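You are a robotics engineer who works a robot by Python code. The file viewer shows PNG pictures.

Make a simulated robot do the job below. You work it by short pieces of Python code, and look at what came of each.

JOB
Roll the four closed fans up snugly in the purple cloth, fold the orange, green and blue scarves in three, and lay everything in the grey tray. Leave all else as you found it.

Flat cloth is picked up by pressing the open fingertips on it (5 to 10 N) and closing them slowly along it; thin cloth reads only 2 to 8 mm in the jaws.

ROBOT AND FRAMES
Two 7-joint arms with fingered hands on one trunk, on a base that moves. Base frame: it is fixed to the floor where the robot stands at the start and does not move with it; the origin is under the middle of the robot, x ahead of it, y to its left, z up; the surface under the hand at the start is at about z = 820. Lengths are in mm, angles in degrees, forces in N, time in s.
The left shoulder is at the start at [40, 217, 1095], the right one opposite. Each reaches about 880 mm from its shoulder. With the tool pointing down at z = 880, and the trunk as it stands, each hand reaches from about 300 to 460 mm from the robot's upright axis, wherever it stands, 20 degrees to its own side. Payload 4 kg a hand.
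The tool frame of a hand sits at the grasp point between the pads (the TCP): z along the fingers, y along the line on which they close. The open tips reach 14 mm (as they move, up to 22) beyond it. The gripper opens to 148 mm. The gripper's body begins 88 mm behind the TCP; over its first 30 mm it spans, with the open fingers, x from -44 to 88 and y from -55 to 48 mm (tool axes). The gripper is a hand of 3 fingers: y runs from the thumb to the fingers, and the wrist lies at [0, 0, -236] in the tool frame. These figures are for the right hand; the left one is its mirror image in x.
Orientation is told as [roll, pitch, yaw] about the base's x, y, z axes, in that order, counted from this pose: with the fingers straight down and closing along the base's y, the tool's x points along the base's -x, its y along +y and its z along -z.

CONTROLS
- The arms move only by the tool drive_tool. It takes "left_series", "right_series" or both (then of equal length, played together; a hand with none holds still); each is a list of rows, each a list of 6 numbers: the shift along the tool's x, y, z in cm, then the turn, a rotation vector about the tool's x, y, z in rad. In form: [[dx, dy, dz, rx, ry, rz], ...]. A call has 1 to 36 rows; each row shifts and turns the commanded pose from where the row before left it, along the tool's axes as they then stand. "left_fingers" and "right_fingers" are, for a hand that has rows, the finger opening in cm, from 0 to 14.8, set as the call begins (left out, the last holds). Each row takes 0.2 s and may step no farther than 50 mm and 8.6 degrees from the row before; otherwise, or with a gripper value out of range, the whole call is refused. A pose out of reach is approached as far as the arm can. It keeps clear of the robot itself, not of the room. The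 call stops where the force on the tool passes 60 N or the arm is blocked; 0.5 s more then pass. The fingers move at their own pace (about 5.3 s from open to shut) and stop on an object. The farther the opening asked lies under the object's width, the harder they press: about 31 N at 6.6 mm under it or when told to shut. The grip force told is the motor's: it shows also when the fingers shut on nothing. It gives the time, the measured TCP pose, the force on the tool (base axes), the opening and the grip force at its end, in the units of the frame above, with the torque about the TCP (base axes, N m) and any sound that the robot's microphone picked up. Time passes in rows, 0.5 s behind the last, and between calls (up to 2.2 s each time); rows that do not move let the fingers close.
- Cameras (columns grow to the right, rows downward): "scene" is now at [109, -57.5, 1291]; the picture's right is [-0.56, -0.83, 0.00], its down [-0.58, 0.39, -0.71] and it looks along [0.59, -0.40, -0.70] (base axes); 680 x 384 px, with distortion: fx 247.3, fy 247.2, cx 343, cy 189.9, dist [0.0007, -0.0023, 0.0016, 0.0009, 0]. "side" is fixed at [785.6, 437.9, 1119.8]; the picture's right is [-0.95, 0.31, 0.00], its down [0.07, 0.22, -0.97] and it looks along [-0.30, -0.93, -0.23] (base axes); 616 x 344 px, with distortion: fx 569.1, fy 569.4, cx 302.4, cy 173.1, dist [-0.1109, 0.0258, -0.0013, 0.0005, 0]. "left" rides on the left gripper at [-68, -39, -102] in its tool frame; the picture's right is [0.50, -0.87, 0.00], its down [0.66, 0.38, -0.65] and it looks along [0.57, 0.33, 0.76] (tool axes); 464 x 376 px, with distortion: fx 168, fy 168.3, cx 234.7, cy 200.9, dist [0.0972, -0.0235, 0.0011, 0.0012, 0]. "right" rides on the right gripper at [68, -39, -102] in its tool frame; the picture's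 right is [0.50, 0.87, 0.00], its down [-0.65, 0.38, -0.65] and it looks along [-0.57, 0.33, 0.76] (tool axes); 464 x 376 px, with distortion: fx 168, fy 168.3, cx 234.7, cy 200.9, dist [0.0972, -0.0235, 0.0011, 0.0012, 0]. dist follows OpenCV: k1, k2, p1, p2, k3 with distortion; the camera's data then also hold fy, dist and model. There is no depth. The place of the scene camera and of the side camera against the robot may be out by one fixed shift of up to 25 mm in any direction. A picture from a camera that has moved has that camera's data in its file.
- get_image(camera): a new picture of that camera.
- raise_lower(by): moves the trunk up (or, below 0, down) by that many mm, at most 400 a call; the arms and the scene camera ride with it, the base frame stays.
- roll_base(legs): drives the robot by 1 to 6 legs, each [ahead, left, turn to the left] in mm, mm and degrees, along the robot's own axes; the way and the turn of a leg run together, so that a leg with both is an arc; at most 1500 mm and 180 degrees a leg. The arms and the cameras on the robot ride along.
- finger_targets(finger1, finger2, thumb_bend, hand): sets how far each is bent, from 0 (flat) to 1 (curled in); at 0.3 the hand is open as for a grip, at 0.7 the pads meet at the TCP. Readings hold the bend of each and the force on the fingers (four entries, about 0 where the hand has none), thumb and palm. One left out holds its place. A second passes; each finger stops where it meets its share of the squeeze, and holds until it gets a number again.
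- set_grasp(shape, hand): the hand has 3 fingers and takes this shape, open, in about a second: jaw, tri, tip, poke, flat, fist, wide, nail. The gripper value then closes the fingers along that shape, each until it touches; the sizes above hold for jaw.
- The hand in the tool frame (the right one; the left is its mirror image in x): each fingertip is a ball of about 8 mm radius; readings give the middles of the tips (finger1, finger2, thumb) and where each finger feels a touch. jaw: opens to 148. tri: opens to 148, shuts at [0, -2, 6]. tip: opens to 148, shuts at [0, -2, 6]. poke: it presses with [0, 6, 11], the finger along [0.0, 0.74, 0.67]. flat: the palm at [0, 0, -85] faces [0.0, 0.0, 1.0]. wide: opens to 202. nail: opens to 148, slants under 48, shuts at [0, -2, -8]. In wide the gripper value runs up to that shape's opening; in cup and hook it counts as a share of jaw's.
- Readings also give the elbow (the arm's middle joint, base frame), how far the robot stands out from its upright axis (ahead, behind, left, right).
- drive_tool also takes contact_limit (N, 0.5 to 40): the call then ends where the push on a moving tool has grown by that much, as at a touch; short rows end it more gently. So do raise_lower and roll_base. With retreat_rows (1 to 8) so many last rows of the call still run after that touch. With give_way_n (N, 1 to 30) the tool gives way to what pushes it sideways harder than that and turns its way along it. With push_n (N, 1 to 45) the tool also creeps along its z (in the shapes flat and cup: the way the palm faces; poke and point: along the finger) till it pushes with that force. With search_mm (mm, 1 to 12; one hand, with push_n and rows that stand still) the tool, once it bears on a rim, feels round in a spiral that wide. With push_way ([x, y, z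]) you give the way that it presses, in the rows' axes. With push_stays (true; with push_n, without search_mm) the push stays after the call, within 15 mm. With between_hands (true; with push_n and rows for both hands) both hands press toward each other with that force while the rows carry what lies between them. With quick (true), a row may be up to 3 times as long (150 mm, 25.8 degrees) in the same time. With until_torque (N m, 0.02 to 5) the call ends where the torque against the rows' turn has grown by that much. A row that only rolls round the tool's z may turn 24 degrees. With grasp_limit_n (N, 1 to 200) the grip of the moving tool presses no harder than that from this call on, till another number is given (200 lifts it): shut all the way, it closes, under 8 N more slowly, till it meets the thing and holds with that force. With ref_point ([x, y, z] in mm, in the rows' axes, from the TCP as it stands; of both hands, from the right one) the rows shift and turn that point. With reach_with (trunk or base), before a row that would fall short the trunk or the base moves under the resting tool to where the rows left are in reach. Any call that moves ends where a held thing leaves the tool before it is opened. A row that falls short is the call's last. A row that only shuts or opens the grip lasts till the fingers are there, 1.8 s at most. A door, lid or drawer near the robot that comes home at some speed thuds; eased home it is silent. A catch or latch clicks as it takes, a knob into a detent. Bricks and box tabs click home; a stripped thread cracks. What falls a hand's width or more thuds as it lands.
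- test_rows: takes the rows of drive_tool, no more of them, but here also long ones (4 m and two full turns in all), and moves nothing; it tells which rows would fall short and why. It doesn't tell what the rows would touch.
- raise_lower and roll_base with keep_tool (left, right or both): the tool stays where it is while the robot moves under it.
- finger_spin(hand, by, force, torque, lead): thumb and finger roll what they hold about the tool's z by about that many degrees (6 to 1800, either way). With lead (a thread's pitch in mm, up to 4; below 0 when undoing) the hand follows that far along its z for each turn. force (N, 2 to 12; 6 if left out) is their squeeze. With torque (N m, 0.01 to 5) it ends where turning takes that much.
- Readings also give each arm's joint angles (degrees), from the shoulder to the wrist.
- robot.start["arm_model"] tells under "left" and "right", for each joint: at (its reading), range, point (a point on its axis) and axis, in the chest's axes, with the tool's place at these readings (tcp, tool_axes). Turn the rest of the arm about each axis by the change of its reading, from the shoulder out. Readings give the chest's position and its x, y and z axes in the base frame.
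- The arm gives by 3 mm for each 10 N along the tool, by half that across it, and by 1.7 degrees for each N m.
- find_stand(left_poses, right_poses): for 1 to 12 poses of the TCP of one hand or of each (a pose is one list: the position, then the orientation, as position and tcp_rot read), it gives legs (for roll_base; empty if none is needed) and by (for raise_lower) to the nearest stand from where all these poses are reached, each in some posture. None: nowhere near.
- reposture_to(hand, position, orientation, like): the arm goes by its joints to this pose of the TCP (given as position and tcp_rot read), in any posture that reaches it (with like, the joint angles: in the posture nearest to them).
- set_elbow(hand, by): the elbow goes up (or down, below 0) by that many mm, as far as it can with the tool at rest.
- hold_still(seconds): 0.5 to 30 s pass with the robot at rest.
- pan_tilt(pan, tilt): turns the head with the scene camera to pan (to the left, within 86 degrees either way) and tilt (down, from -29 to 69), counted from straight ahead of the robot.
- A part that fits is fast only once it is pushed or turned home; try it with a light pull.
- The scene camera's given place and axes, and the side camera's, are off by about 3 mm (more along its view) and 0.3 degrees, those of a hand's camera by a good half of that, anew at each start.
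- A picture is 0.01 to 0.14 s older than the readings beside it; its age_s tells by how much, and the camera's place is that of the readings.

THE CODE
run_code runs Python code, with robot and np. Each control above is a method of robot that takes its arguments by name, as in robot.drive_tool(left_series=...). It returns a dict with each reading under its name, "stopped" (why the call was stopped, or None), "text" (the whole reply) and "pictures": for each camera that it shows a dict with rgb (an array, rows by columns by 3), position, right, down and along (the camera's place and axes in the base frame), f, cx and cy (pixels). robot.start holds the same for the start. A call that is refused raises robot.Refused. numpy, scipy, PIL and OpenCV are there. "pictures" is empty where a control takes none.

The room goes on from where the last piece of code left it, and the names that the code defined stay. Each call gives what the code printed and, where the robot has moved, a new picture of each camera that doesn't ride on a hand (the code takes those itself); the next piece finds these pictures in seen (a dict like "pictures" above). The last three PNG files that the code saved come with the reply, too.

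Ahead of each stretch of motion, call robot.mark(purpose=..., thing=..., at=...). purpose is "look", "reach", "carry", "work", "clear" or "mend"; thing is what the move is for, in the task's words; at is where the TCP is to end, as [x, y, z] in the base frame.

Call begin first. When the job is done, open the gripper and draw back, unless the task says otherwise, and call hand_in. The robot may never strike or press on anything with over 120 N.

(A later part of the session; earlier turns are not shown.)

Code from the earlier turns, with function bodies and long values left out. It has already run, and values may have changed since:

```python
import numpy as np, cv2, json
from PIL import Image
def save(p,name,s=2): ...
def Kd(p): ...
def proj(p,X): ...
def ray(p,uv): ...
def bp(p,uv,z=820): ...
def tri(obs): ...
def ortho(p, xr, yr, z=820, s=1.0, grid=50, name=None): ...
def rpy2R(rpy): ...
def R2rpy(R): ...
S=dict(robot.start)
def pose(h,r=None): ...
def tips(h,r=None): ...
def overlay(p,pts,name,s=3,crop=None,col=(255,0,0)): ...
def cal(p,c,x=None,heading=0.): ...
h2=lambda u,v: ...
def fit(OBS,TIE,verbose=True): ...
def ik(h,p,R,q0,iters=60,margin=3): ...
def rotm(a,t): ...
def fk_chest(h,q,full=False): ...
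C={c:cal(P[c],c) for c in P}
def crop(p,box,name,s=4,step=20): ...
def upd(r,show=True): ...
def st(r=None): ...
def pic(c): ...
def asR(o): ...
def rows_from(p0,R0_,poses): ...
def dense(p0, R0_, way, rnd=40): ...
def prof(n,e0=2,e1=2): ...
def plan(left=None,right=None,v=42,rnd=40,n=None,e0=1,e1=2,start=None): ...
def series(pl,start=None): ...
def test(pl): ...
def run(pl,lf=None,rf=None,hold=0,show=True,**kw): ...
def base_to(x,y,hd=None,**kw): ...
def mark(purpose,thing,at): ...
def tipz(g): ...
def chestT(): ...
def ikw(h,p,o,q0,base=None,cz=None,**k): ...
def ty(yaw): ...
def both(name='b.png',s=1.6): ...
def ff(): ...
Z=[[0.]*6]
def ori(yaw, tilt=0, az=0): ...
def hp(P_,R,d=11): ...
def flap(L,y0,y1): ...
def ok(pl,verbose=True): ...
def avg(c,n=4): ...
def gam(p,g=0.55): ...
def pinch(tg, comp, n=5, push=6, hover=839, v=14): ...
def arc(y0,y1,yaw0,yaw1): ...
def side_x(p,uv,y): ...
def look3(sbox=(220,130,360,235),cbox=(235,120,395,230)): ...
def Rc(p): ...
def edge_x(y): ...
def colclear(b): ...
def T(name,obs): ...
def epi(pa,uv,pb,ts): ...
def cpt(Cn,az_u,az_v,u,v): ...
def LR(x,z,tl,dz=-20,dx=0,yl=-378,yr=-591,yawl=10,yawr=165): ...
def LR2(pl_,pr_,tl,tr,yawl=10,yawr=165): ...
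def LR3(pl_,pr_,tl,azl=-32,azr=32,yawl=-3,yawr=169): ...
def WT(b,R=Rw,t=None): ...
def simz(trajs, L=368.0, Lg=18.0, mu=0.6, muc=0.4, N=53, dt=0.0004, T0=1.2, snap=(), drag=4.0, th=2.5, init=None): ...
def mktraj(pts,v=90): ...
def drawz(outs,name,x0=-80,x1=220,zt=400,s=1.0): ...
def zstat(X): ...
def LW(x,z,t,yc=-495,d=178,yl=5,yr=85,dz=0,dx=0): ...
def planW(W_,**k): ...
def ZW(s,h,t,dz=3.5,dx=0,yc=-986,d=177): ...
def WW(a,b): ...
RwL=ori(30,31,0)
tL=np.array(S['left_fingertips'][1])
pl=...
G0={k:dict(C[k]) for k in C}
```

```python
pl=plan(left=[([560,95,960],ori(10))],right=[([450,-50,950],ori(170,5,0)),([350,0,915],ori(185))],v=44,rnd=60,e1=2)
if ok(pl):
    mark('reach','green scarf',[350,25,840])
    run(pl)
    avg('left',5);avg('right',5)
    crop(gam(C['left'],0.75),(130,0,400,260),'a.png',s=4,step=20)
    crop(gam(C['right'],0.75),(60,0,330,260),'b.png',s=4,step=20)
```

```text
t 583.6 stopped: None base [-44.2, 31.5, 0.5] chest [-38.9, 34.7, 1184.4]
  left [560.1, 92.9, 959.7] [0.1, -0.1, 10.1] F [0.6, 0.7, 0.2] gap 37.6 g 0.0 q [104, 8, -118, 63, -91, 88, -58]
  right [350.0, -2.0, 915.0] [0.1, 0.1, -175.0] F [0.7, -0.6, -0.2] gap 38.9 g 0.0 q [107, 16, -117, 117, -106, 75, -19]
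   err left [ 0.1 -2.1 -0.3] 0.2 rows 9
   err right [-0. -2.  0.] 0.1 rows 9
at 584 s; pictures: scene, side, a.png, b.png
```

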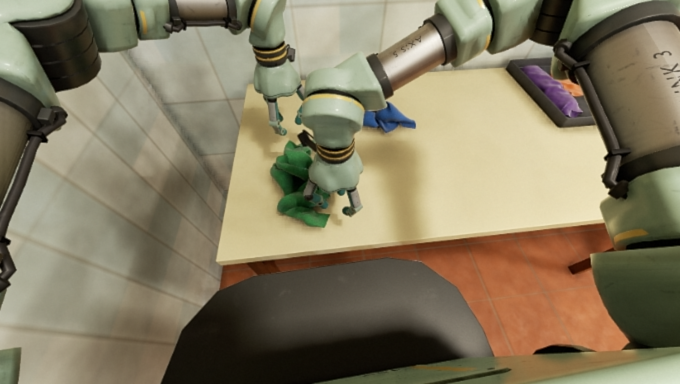

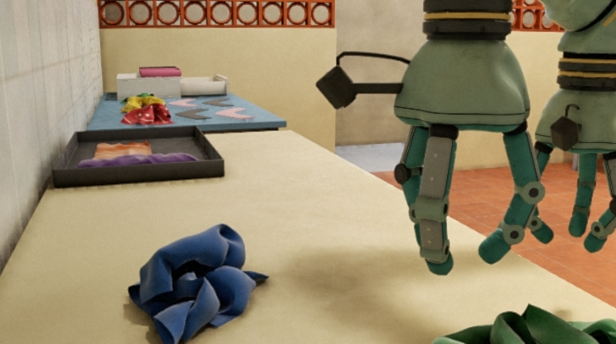

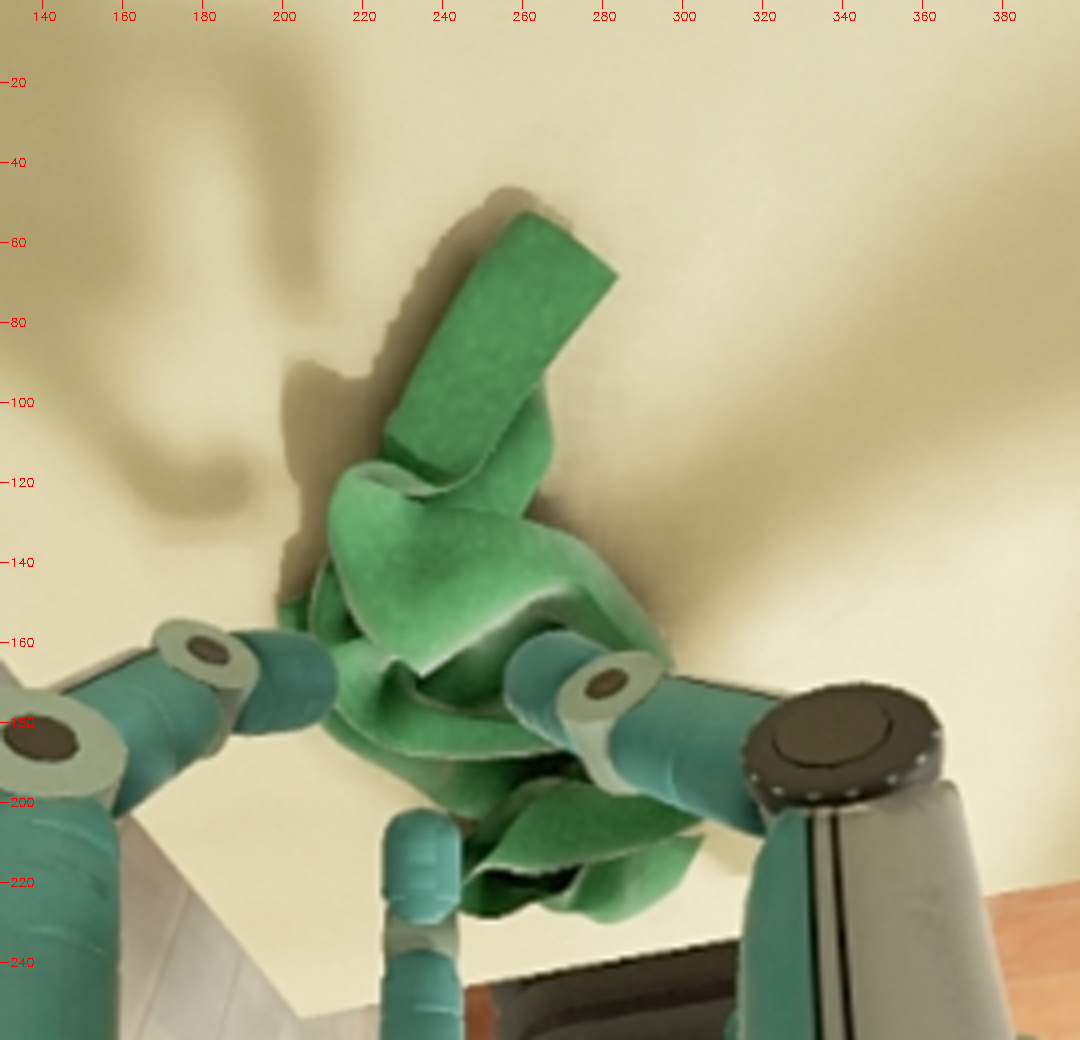

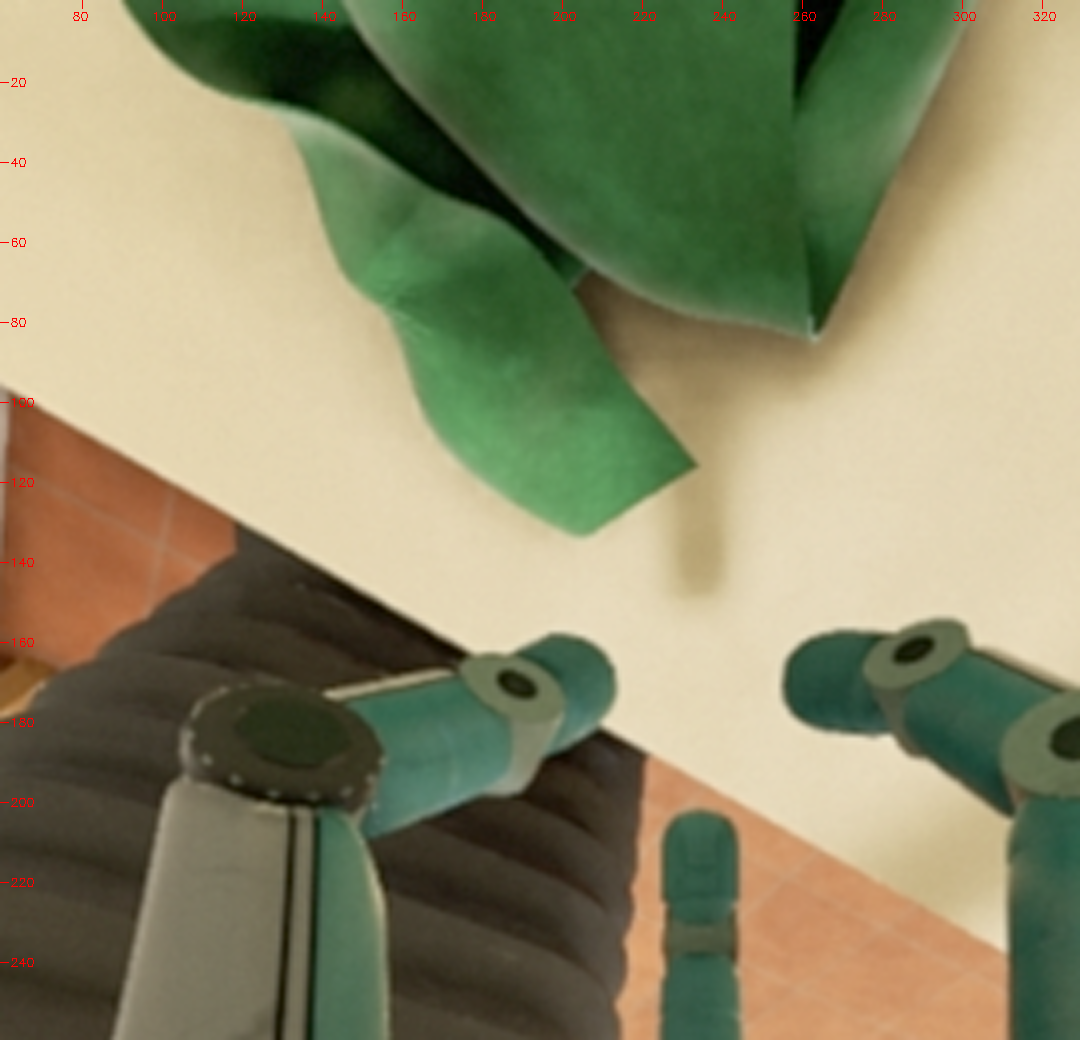

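```python
G1={k:dict(C[k]) for k in C}
def T3(n,o):
    X,e=tri(o);print(n,X.round(),e);return X
Fc=T3('F',[(G1['left'],[284,68.3]),(G0['left'],[319.5,163.5]),(G0['scene'],[317.3,141])])
Ff=T3('Ffold',[(G1['left'],[261,52.3]),(G0['left'],[304,151])])
Tc=T3('T',[(G1['left'],[235,168.3]),(G0['left'],[268,223])])
Nc=T3('N',[(G1['right'],[233.5,115.5]),(G0['scene'],[330.3,214])])
Nf=T3('Nfold',[(G1['right'],[205.5,133.3]),(G0['scene'],[324.5,227.3])])
T3('peak',[(G1['left'],[222,115]),(G0['scene'],[289.8,140])])
for k in ('scene','side'): print(k,proj(G0[k],Tc).round(),proj(G0[k],Fc).round())
crop(gam(avg('left',10),0.7),(190,40,310,200),'a.png',s=8,step=10)
crop(gam(avg('side',6),0.6),(420,290,616,344),'c.png',s=7,step=10)
```

```text
F [603.  28. 847.] [1.5, 0.9, 0.8]
Ffold [620.  42. 826.] [0.3, 0.3]
T [523. 106. 858.] [0.2, 0.2]
N [371.  16. 826.] [0.7, 0.7]
Nfold [338.  32. 825.] [1.7, 1.7]
peak [592.  99. 871.] [3.9, 3.9]
scene [290. 162.] [318. 141.]
side [492. 362.] [360. 344.]
at 584 s; pictures: a.png, c.png
```

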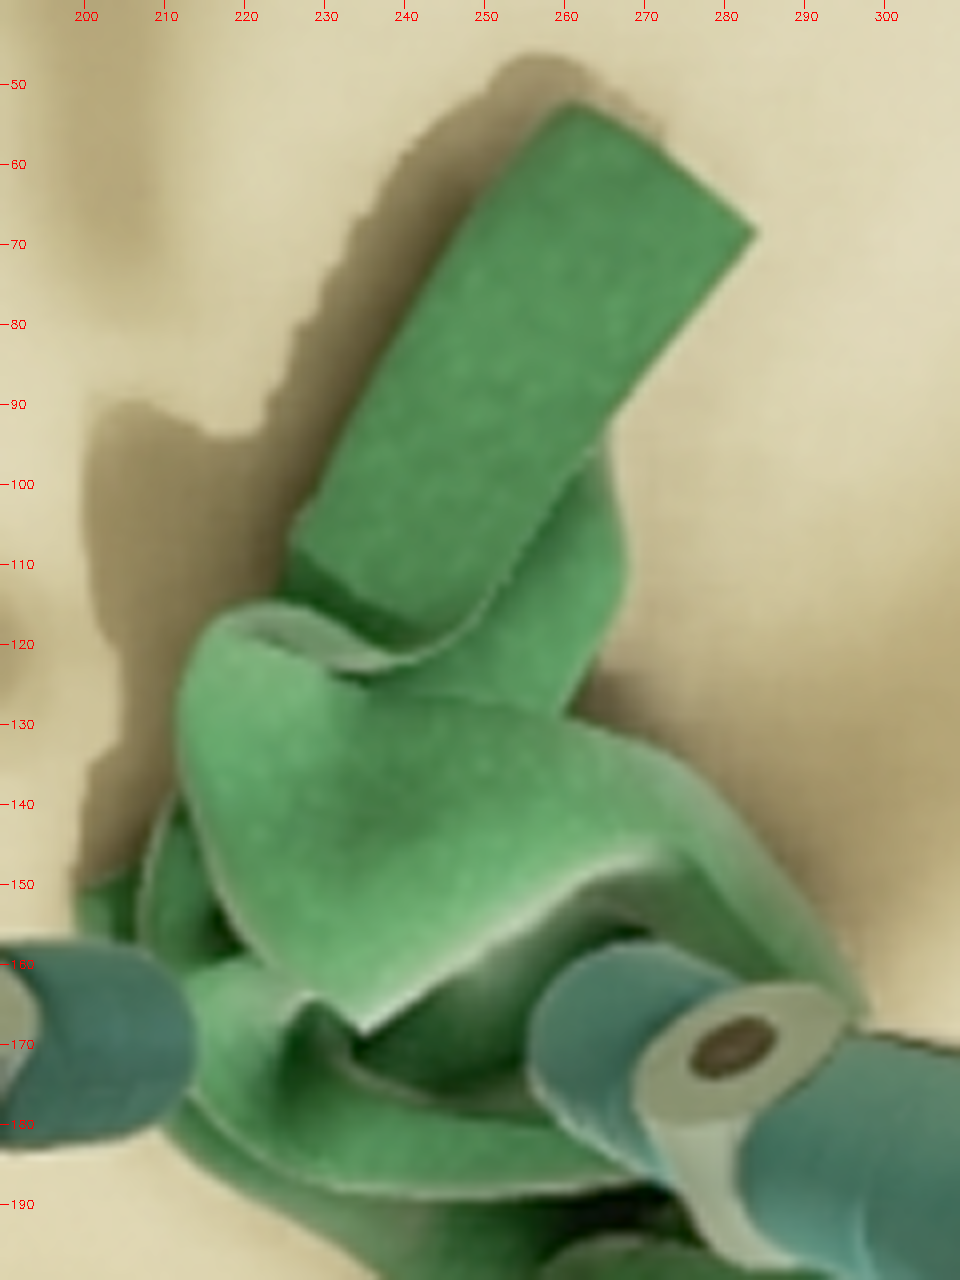

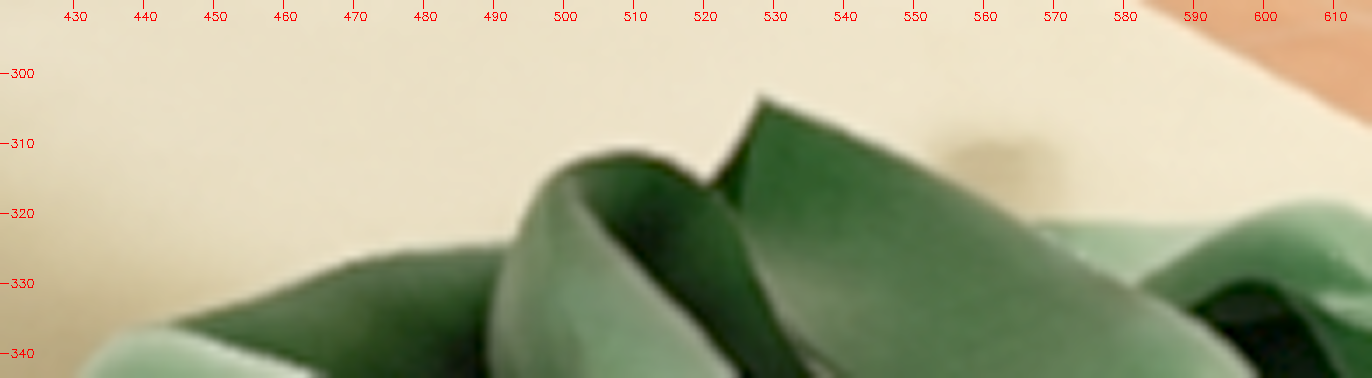

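```python
ims=[ortho(gam(p,0.7),(470,650),(0,180),z=z,s=3.5,grid=20) for z in (855,872) for p in (C['left'],G0['left'])]
Image.fromarray(np.vstack([np.hstack(ims[:2]),np.hstack(ims[2:])])).save('c.png')
```

```text
at 584 s; pictures: c.png
```

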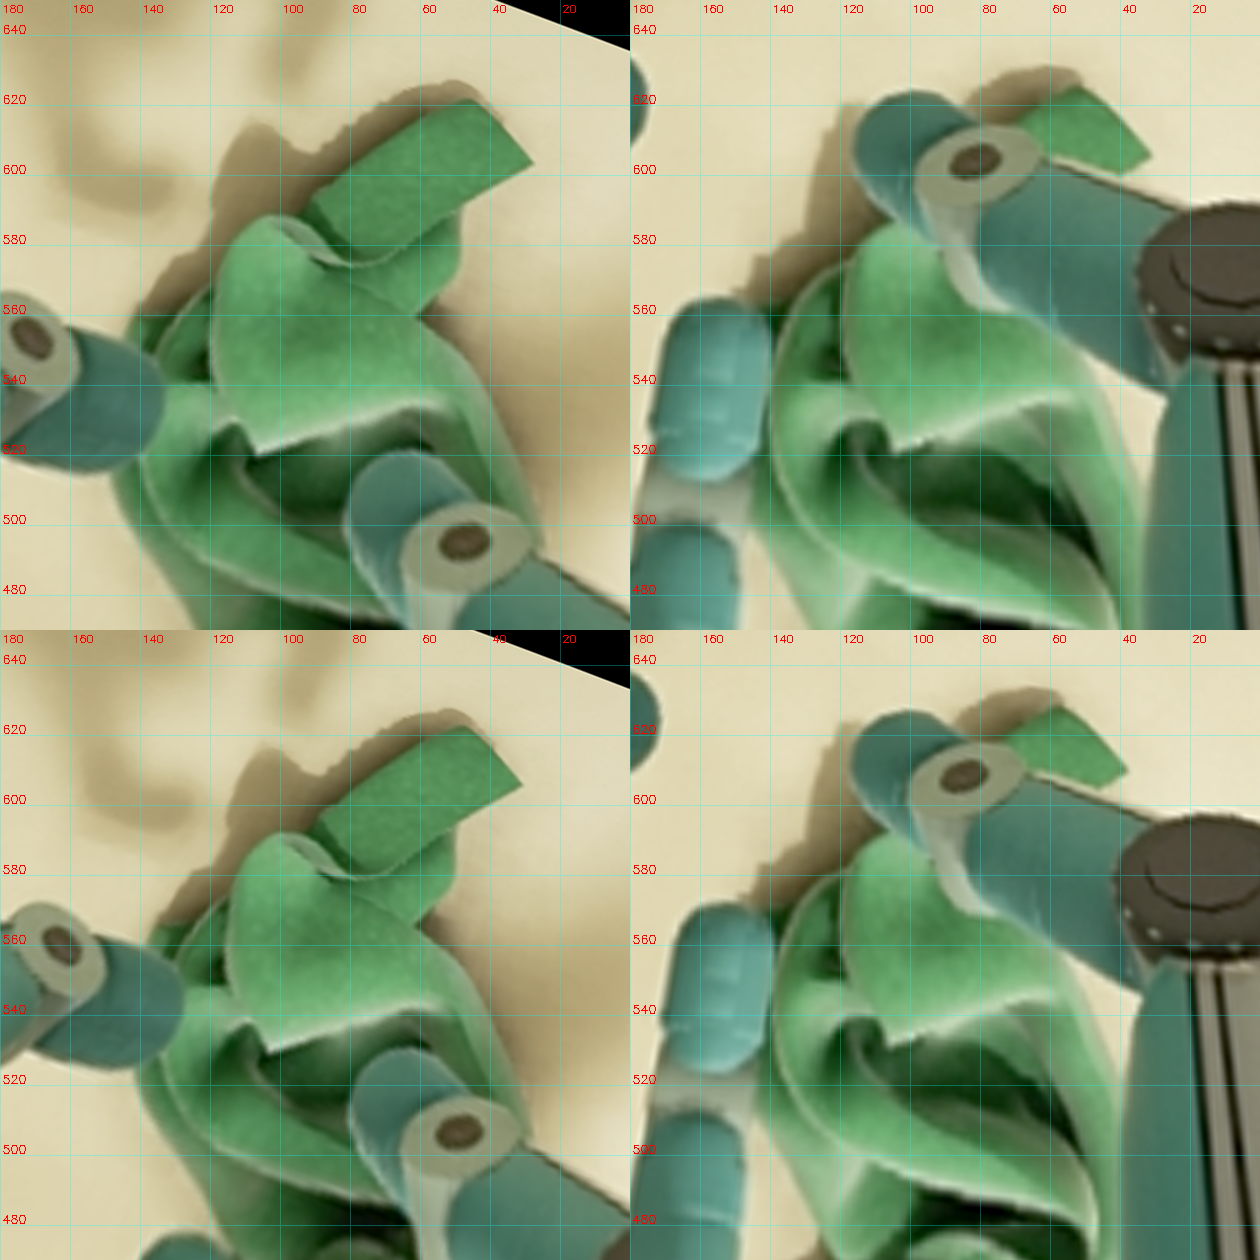

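```python
cl=np.array([552,90.]);Rl=ori(5)
pl=plan(left=[([*cl,900],Rl),([*cl,845],Rl)],right=[([420,-70,935],ori(175)),([520,-110,935],ori(170))],v=26,rnd=30,e1=3)
if ok(pl):
    mark('reach','green scarf',[*cl,838])
    run(pl,lf=33,show=False)
    upd(robot.drive_tool(left_series=Z*5,push_n=6),show=False);print(S['left_position'],S['left_ft_force'],S['left_finger_gap'])
    upd(robot.drive_tool(left_series=Z*7,left_fingers=0,push_n=6,grasp_limit_n=30))
    pl=plan(left=[([553,92,885],Rl),([585,135,940],ori(-30,5,0))],v=30)
    if ok(pl):
        mark('work','green scarf',[585,135,940])
        run(pl)
        both('a.png',2);crop(gam(avg('scene',4),0.7),(240,90,380,235),'b.png',s=7,step=10)
```

```text
[551.8, 89.8, 841.9] [-0.3, 0.2, 1.8] 32.6
t 591.2 stopped: None base [-44.2, 31.5, 0.5] chest [-39.1, 34.1, 1184.5]
  left [552.1, 89.3, 837.9] [0.1, 0.0, 4.9] F [0.2, 0.1, 5.1] gap 11.3 g 29.8 q [92, 6, -120, 61, -95, 78, -57]
  right [520.3, -109.2, 934.4] [-0.3, -0.4, 169.9] F [0.3, -0.4, 0.1] gap 38.9 g 0.1 q [106, 24, -120, 83, -95, 82, -51]
t 593.8 stopped: None base [-44.2, 31.5, 0.5] chest [-38.4, 34.5, 1184.4]
  left [585.7, 136.3, 937.4] [2.3, -4.5, -30.1] F [-0.5, -0.3, -0.5] gap 11.3 g 30.4 q [102, 13, -119, 65, -94, 81, -96]
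  right [520.5, -108.8, 934.3] [-0.3, -0.4, 170.0] F [0.1, -0.3, 0.3] gap 38.9 g 0.1 q [106, 24, -120, 83, -95, 82, -51]
   err left [ 0.7  1.3 -2.6] 0.3 rows 10
at 595 s; pictures: scene, side, a.png, b.png
```

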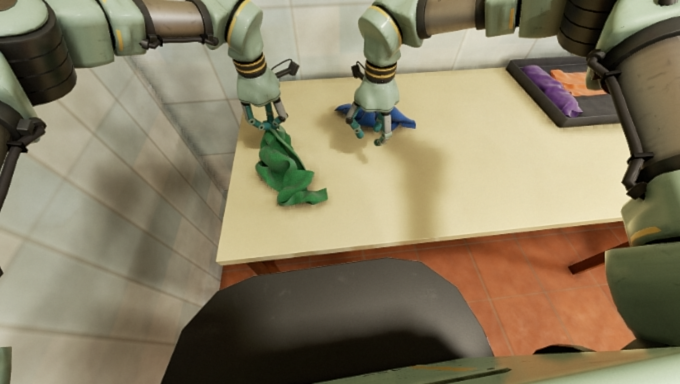

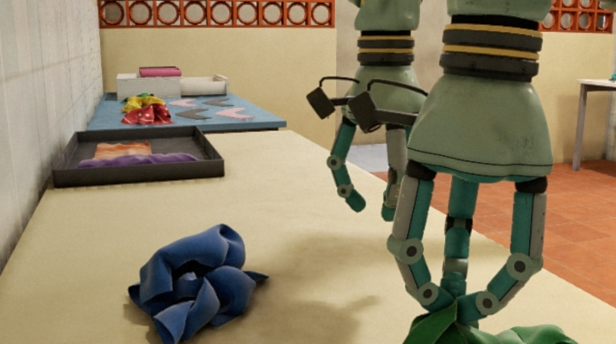

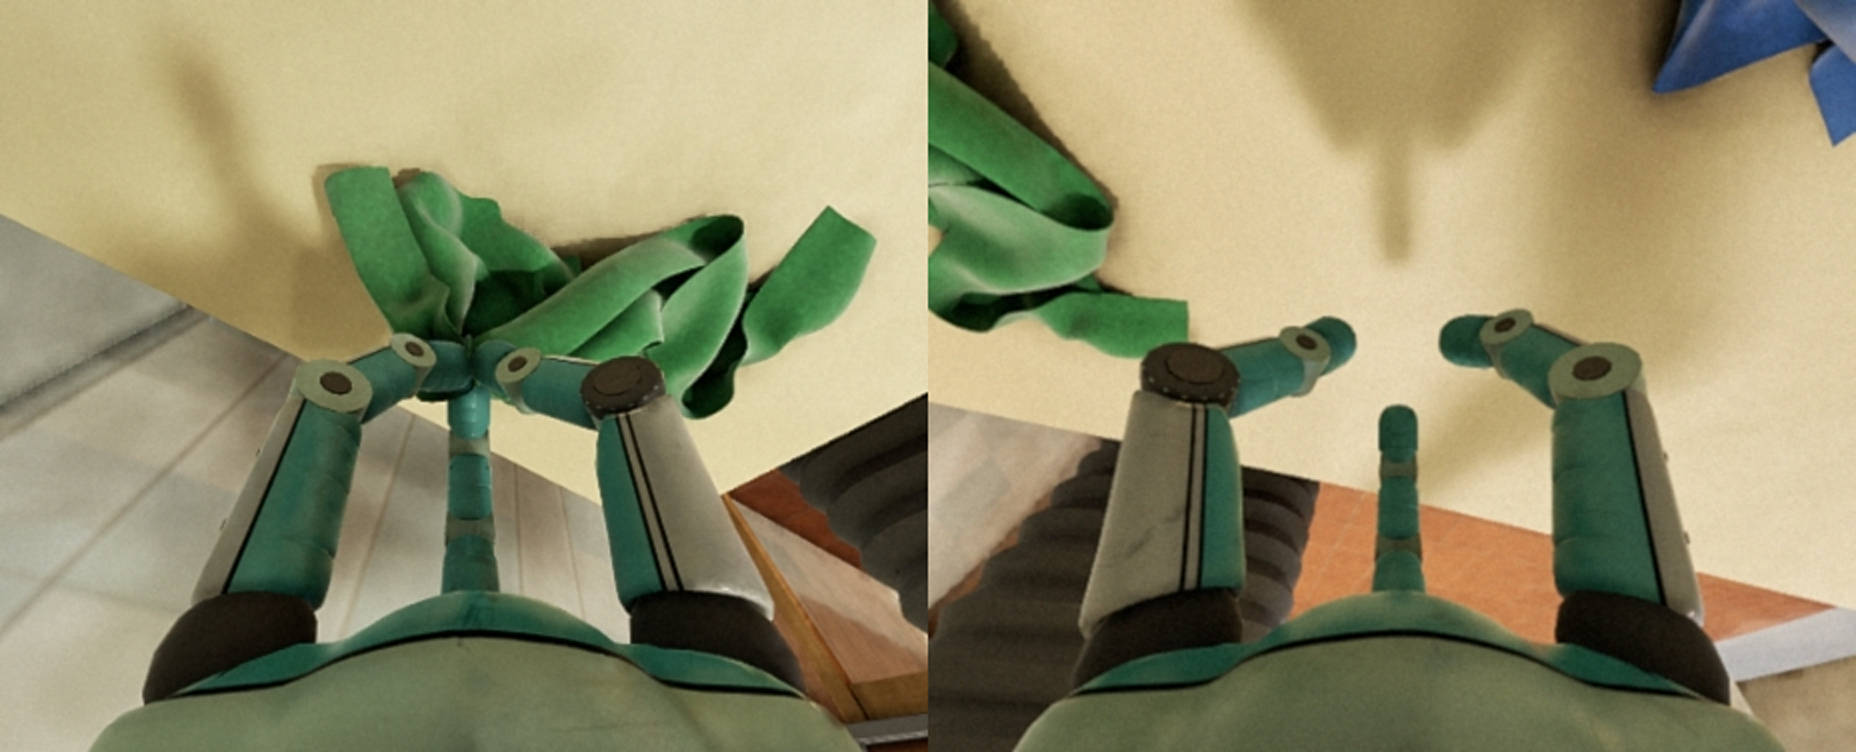

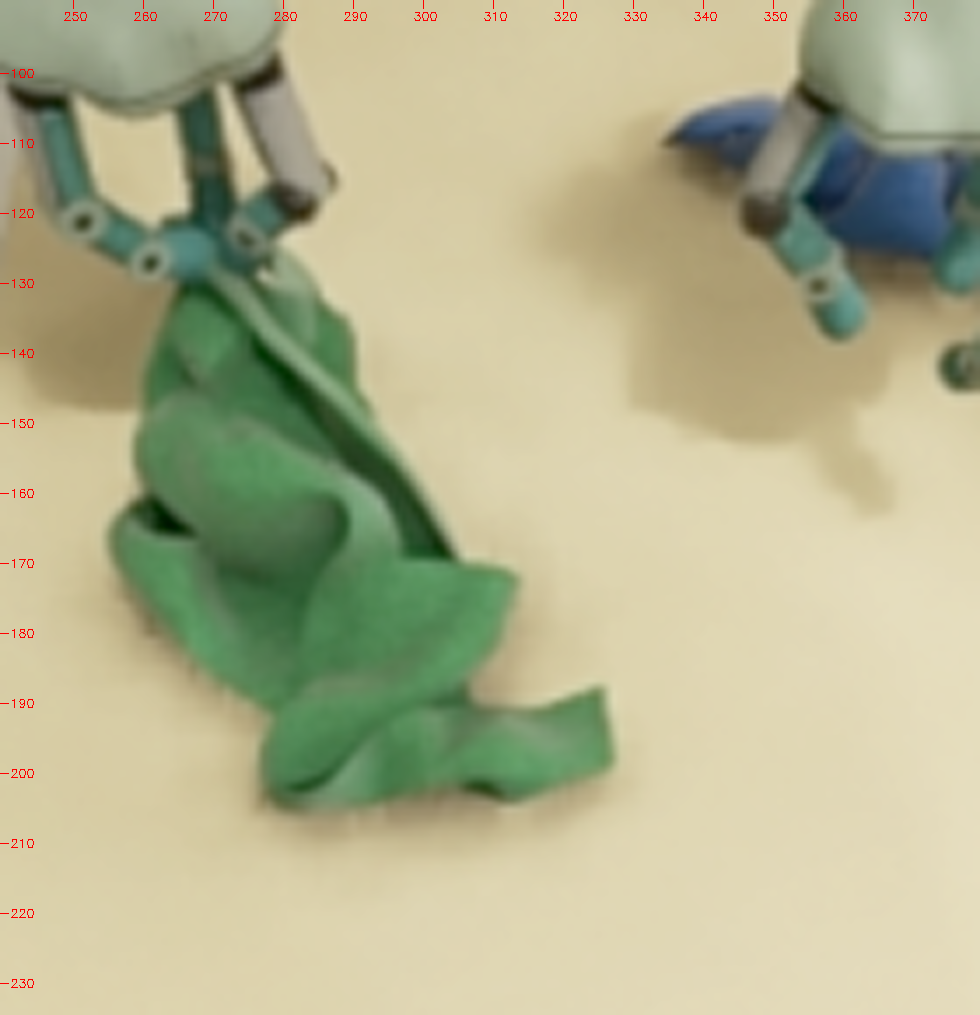

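```python
crop(gam(avg('left',8),0.65),(145,70,330,215),'a.png',s=8,step=10)
crop(gam(avg('side',6),0.55),(390,270,616,344),'c.png',s=7,step=10)
save(gam(avg('right',4),0.7),'b.png',2.5)
```

```text
at 595 s; pictures: a.png, c.png, b.png
```

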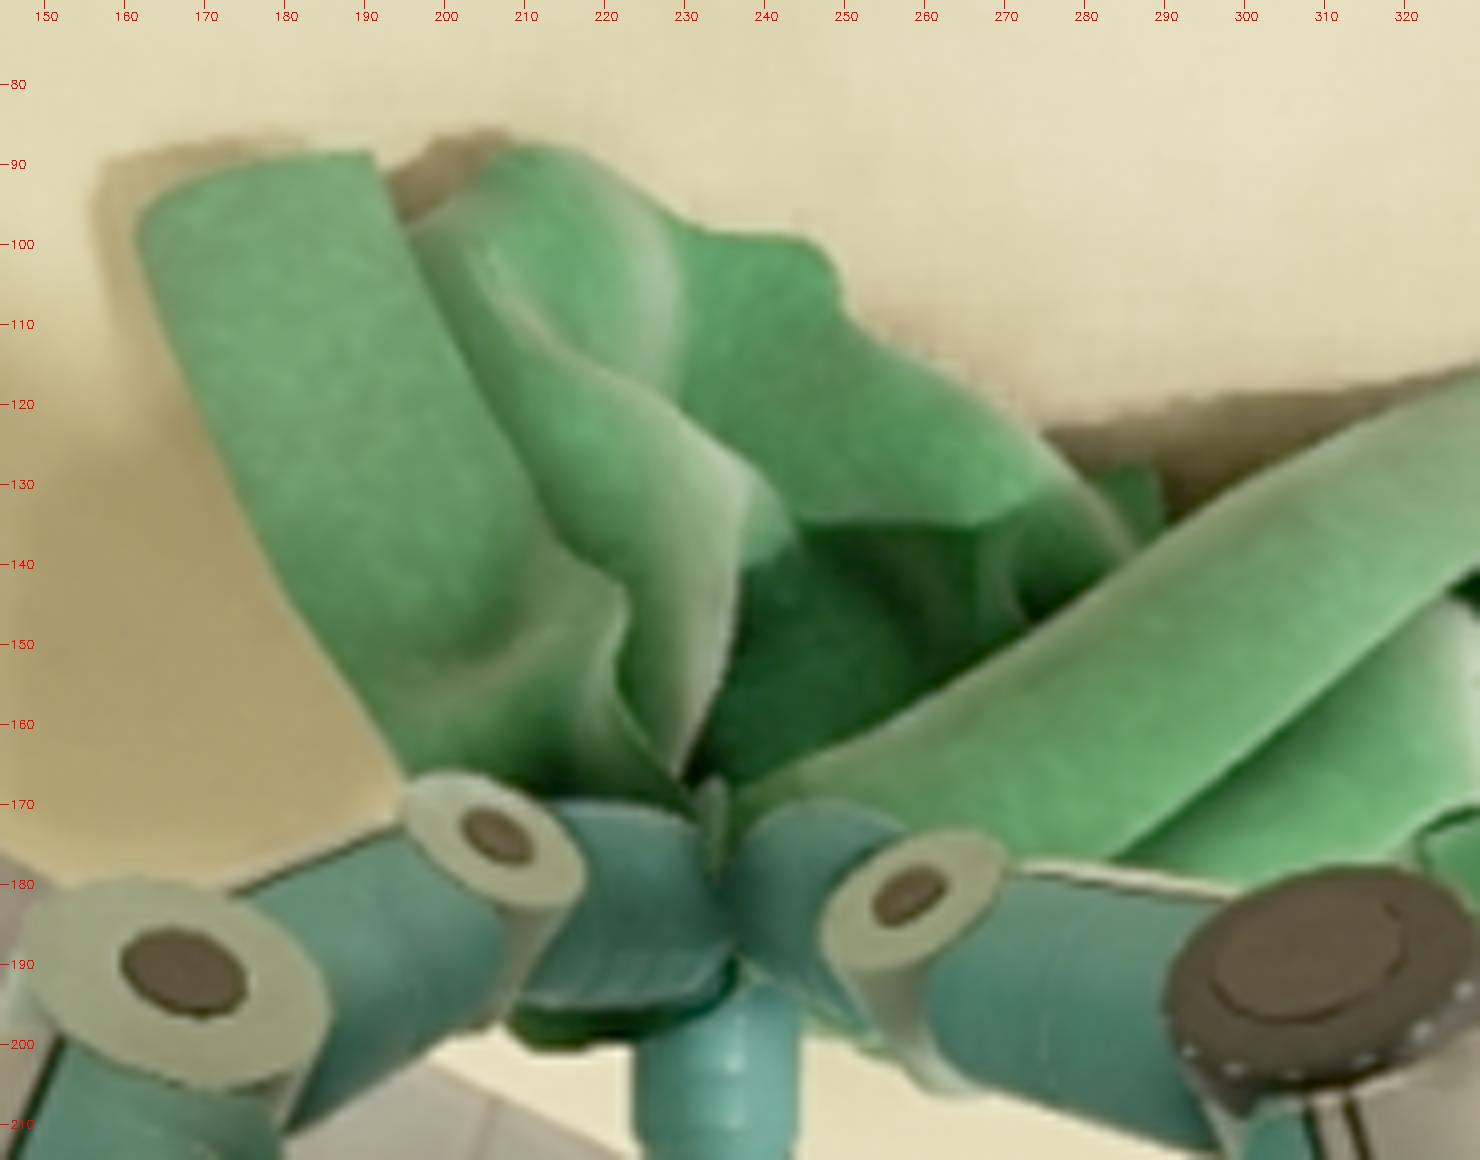

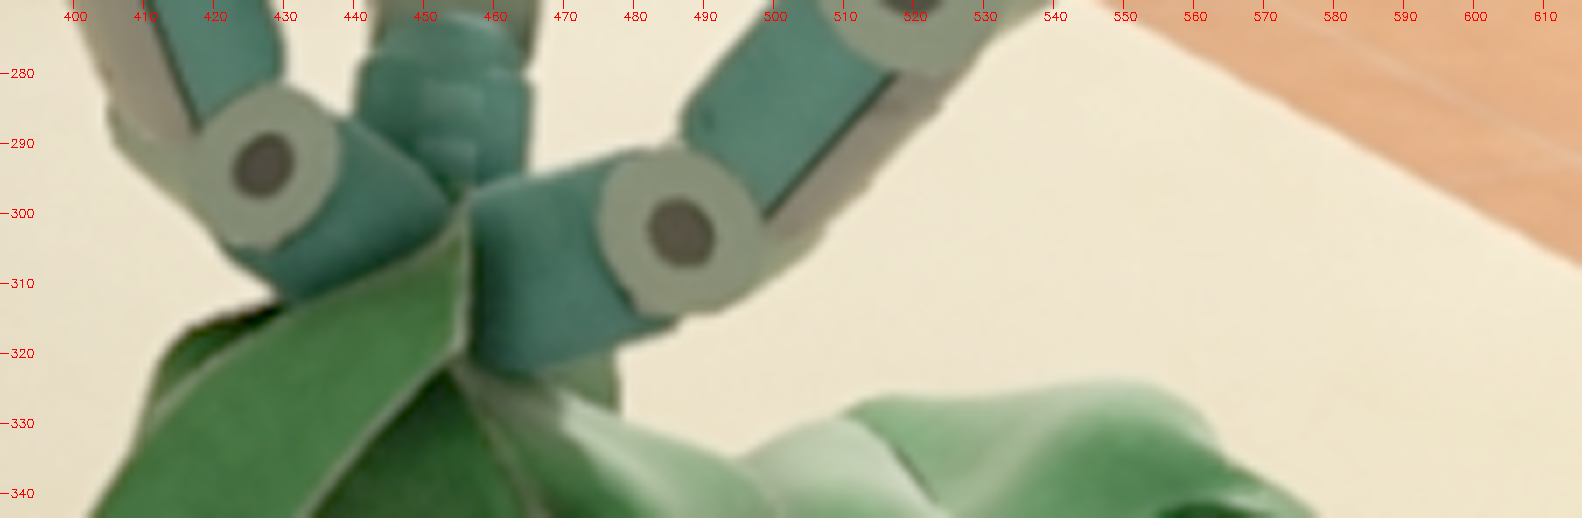

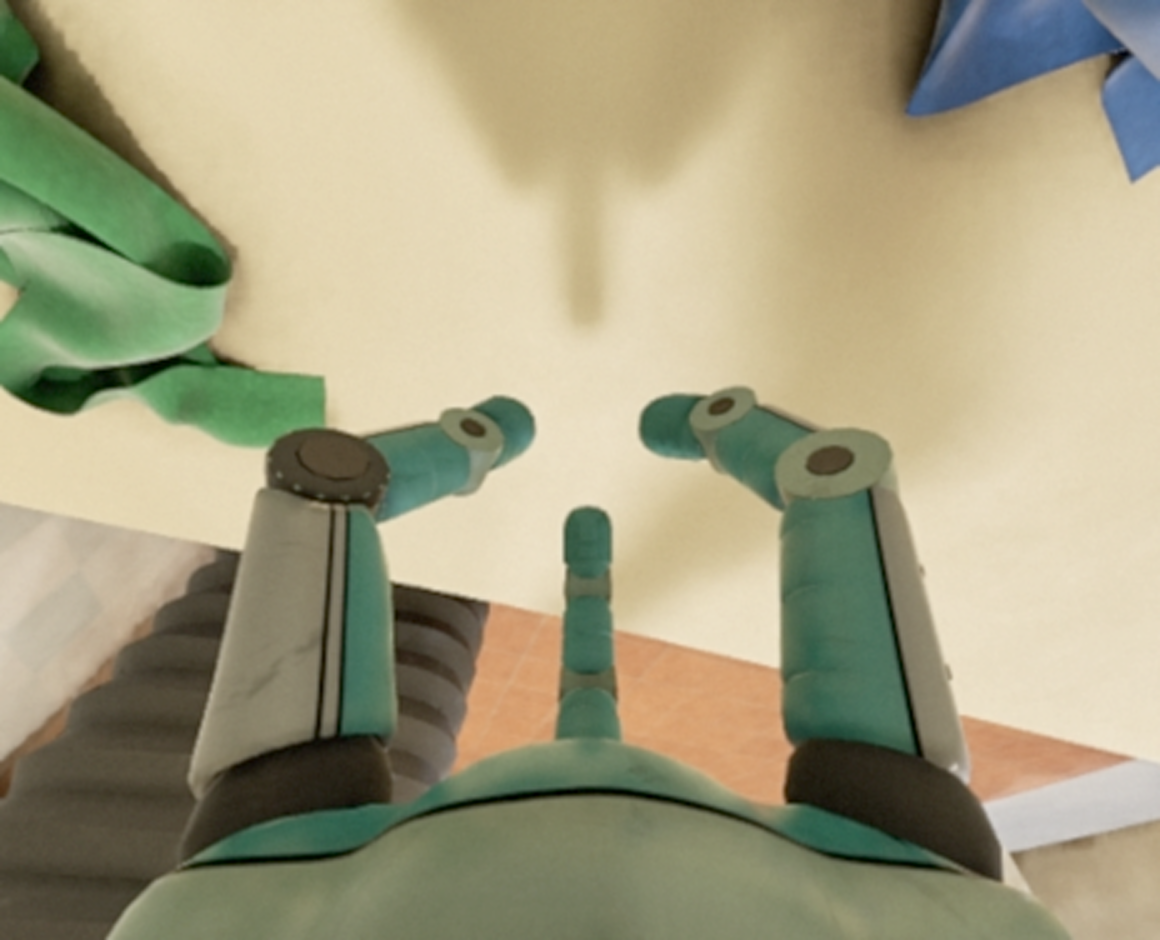

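```python
avg('scene',6)
Nc=T3('N',[(C['right'],[325/2.5,377/2.5]),(C['scene'],[325.8,187.8]),(C['left'],[829/2,206/2])])
Nf=T3('Nfold',[(C['scene'],[327.3,199]),(C['left'],[876/2,239/2])])
ims=[ortho(gam(C[c],0.7),(370,510),(-20,160),z=829,s=3.5,grid=20) for c in ('left','right','scene')]
Image.fromarray(np.vstack([np.hstack(ims[:2]),np.hstack([ims[2],ims[2]*0])])).save('c.png')
```

```text
N [452.  16. 823.] [2.1, 1.7, 0.7]
Nfold [418.  16. 823.] [1.5, 1.5]
at 595 s; pictures: c.png
```

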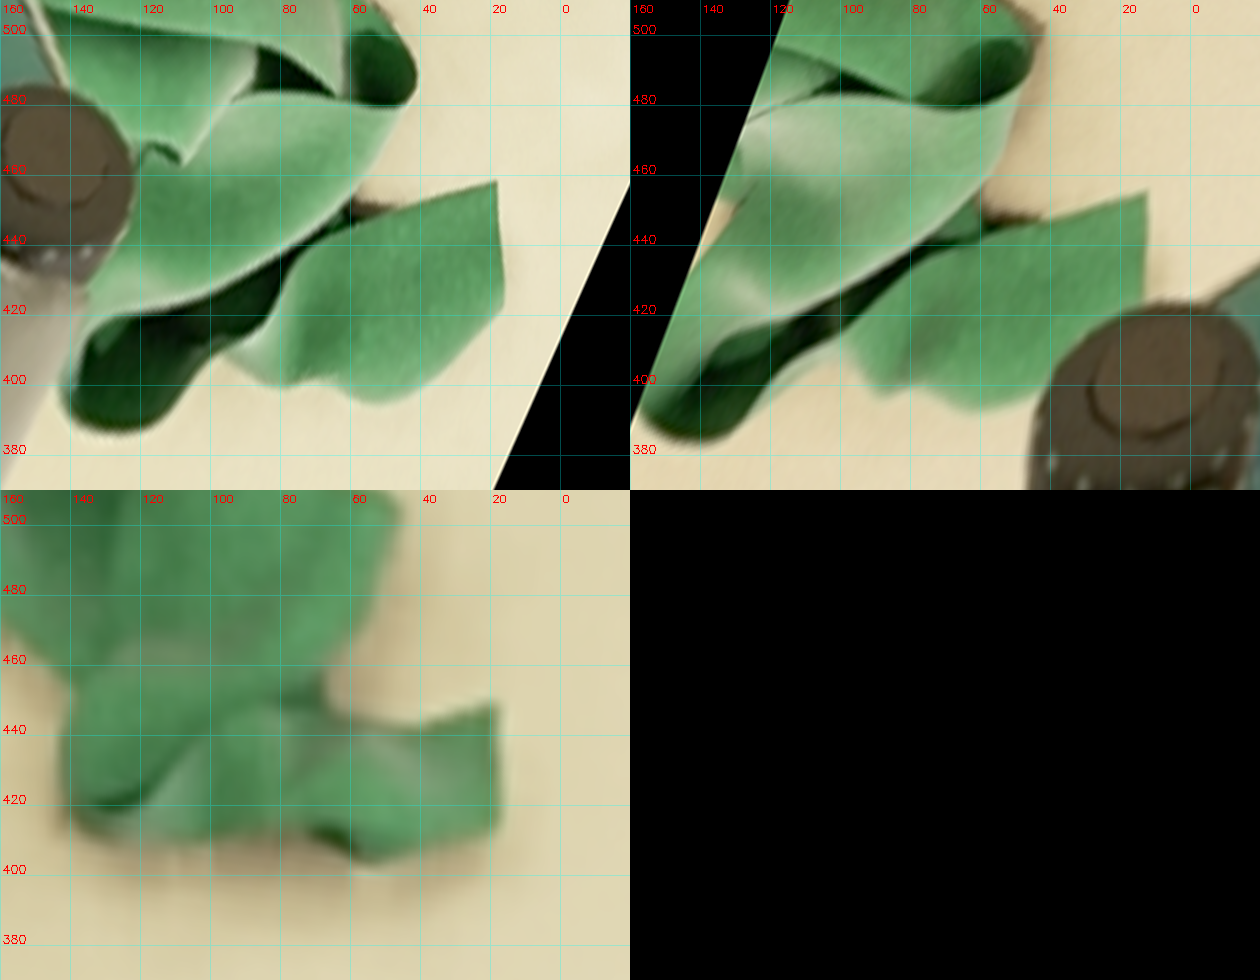

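```python
cr=np.array([437,47.]);Rr=ori(208)
pl=plan(right=[([445,25,895],Rr),([*cr,872],Rr),([*cr,841],Rr)],v=38,rnd=25,e1=3)
if ok(pl):
    mark('reach','green scarf',[*cr,837])
    run(pl,rf=31,show=False)
    upd(robot.drive_tool(right_series=Z*4,push_n=6),show=False);print(S['right_position'],S['right_ft_force'],S['right_finger_gap'])
    upd(robot.drive_tool(right_series=Z*7,right_fingers=0,push_n=6,grasp_limit_n=30))
    pl=plan(right=[([437,40,870],Rr),([480,-130,960],ori(200))],v=36)
    if ok(pl):
        mark('work','green scarf',[480,-130,960])
        run(pl)
        both('a.png',2);crop(gam(avg('scene',4),0.7),(240,90,420,235),'b.png',s=7,step=10)
```

```text
[436.7, 46.6, 836.9] [-1.2, 0.0, 7.2] 31.3
t 602.9 stopped: None base [-44.2, 31.6, 0.5] chest [-39.3, 35.3, 1184.5]
  left [585.3, 136.8, 937.4] [2.3, -4.6, -30.1] F [-0.1, 0.2, -0.5] gap 11.3 g 30.3 q [102, 13, -119, 65, -94, 81, -97]
  right [437.6, 45.4, 835.5] [0.2, -0.1, -151.9] F [-0.2, -0.2, 5.6] gap 7.7 g 30.2 q [96, 6, -120, 89, -104, 72, -57]
t 605.1 stopped: None base [-44.2, 31.5, 0.5] chest [-38.7, 34.3, 1184.4]
  left [585.6, 136.1, 937.4] [2.3, -4.5, -30.1] F [0.1, 0.0, 0.1] gap 11.3 g 30.3 q [102, 13, -119, 65, -94, 81, -97]
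  right [478.9, -130.7, 957.2] [-0.1, 0.2, -160.1] F [0.5, 0.5, -1.0] gap 7.7 g 30.2 q [111, 30, -121, 96, -96, 81, -74]
   err right [-1.1 -0.7 -2.8] 0.2 rows 8
at 605 s; pictures: scene, side, a.png, b.png
```

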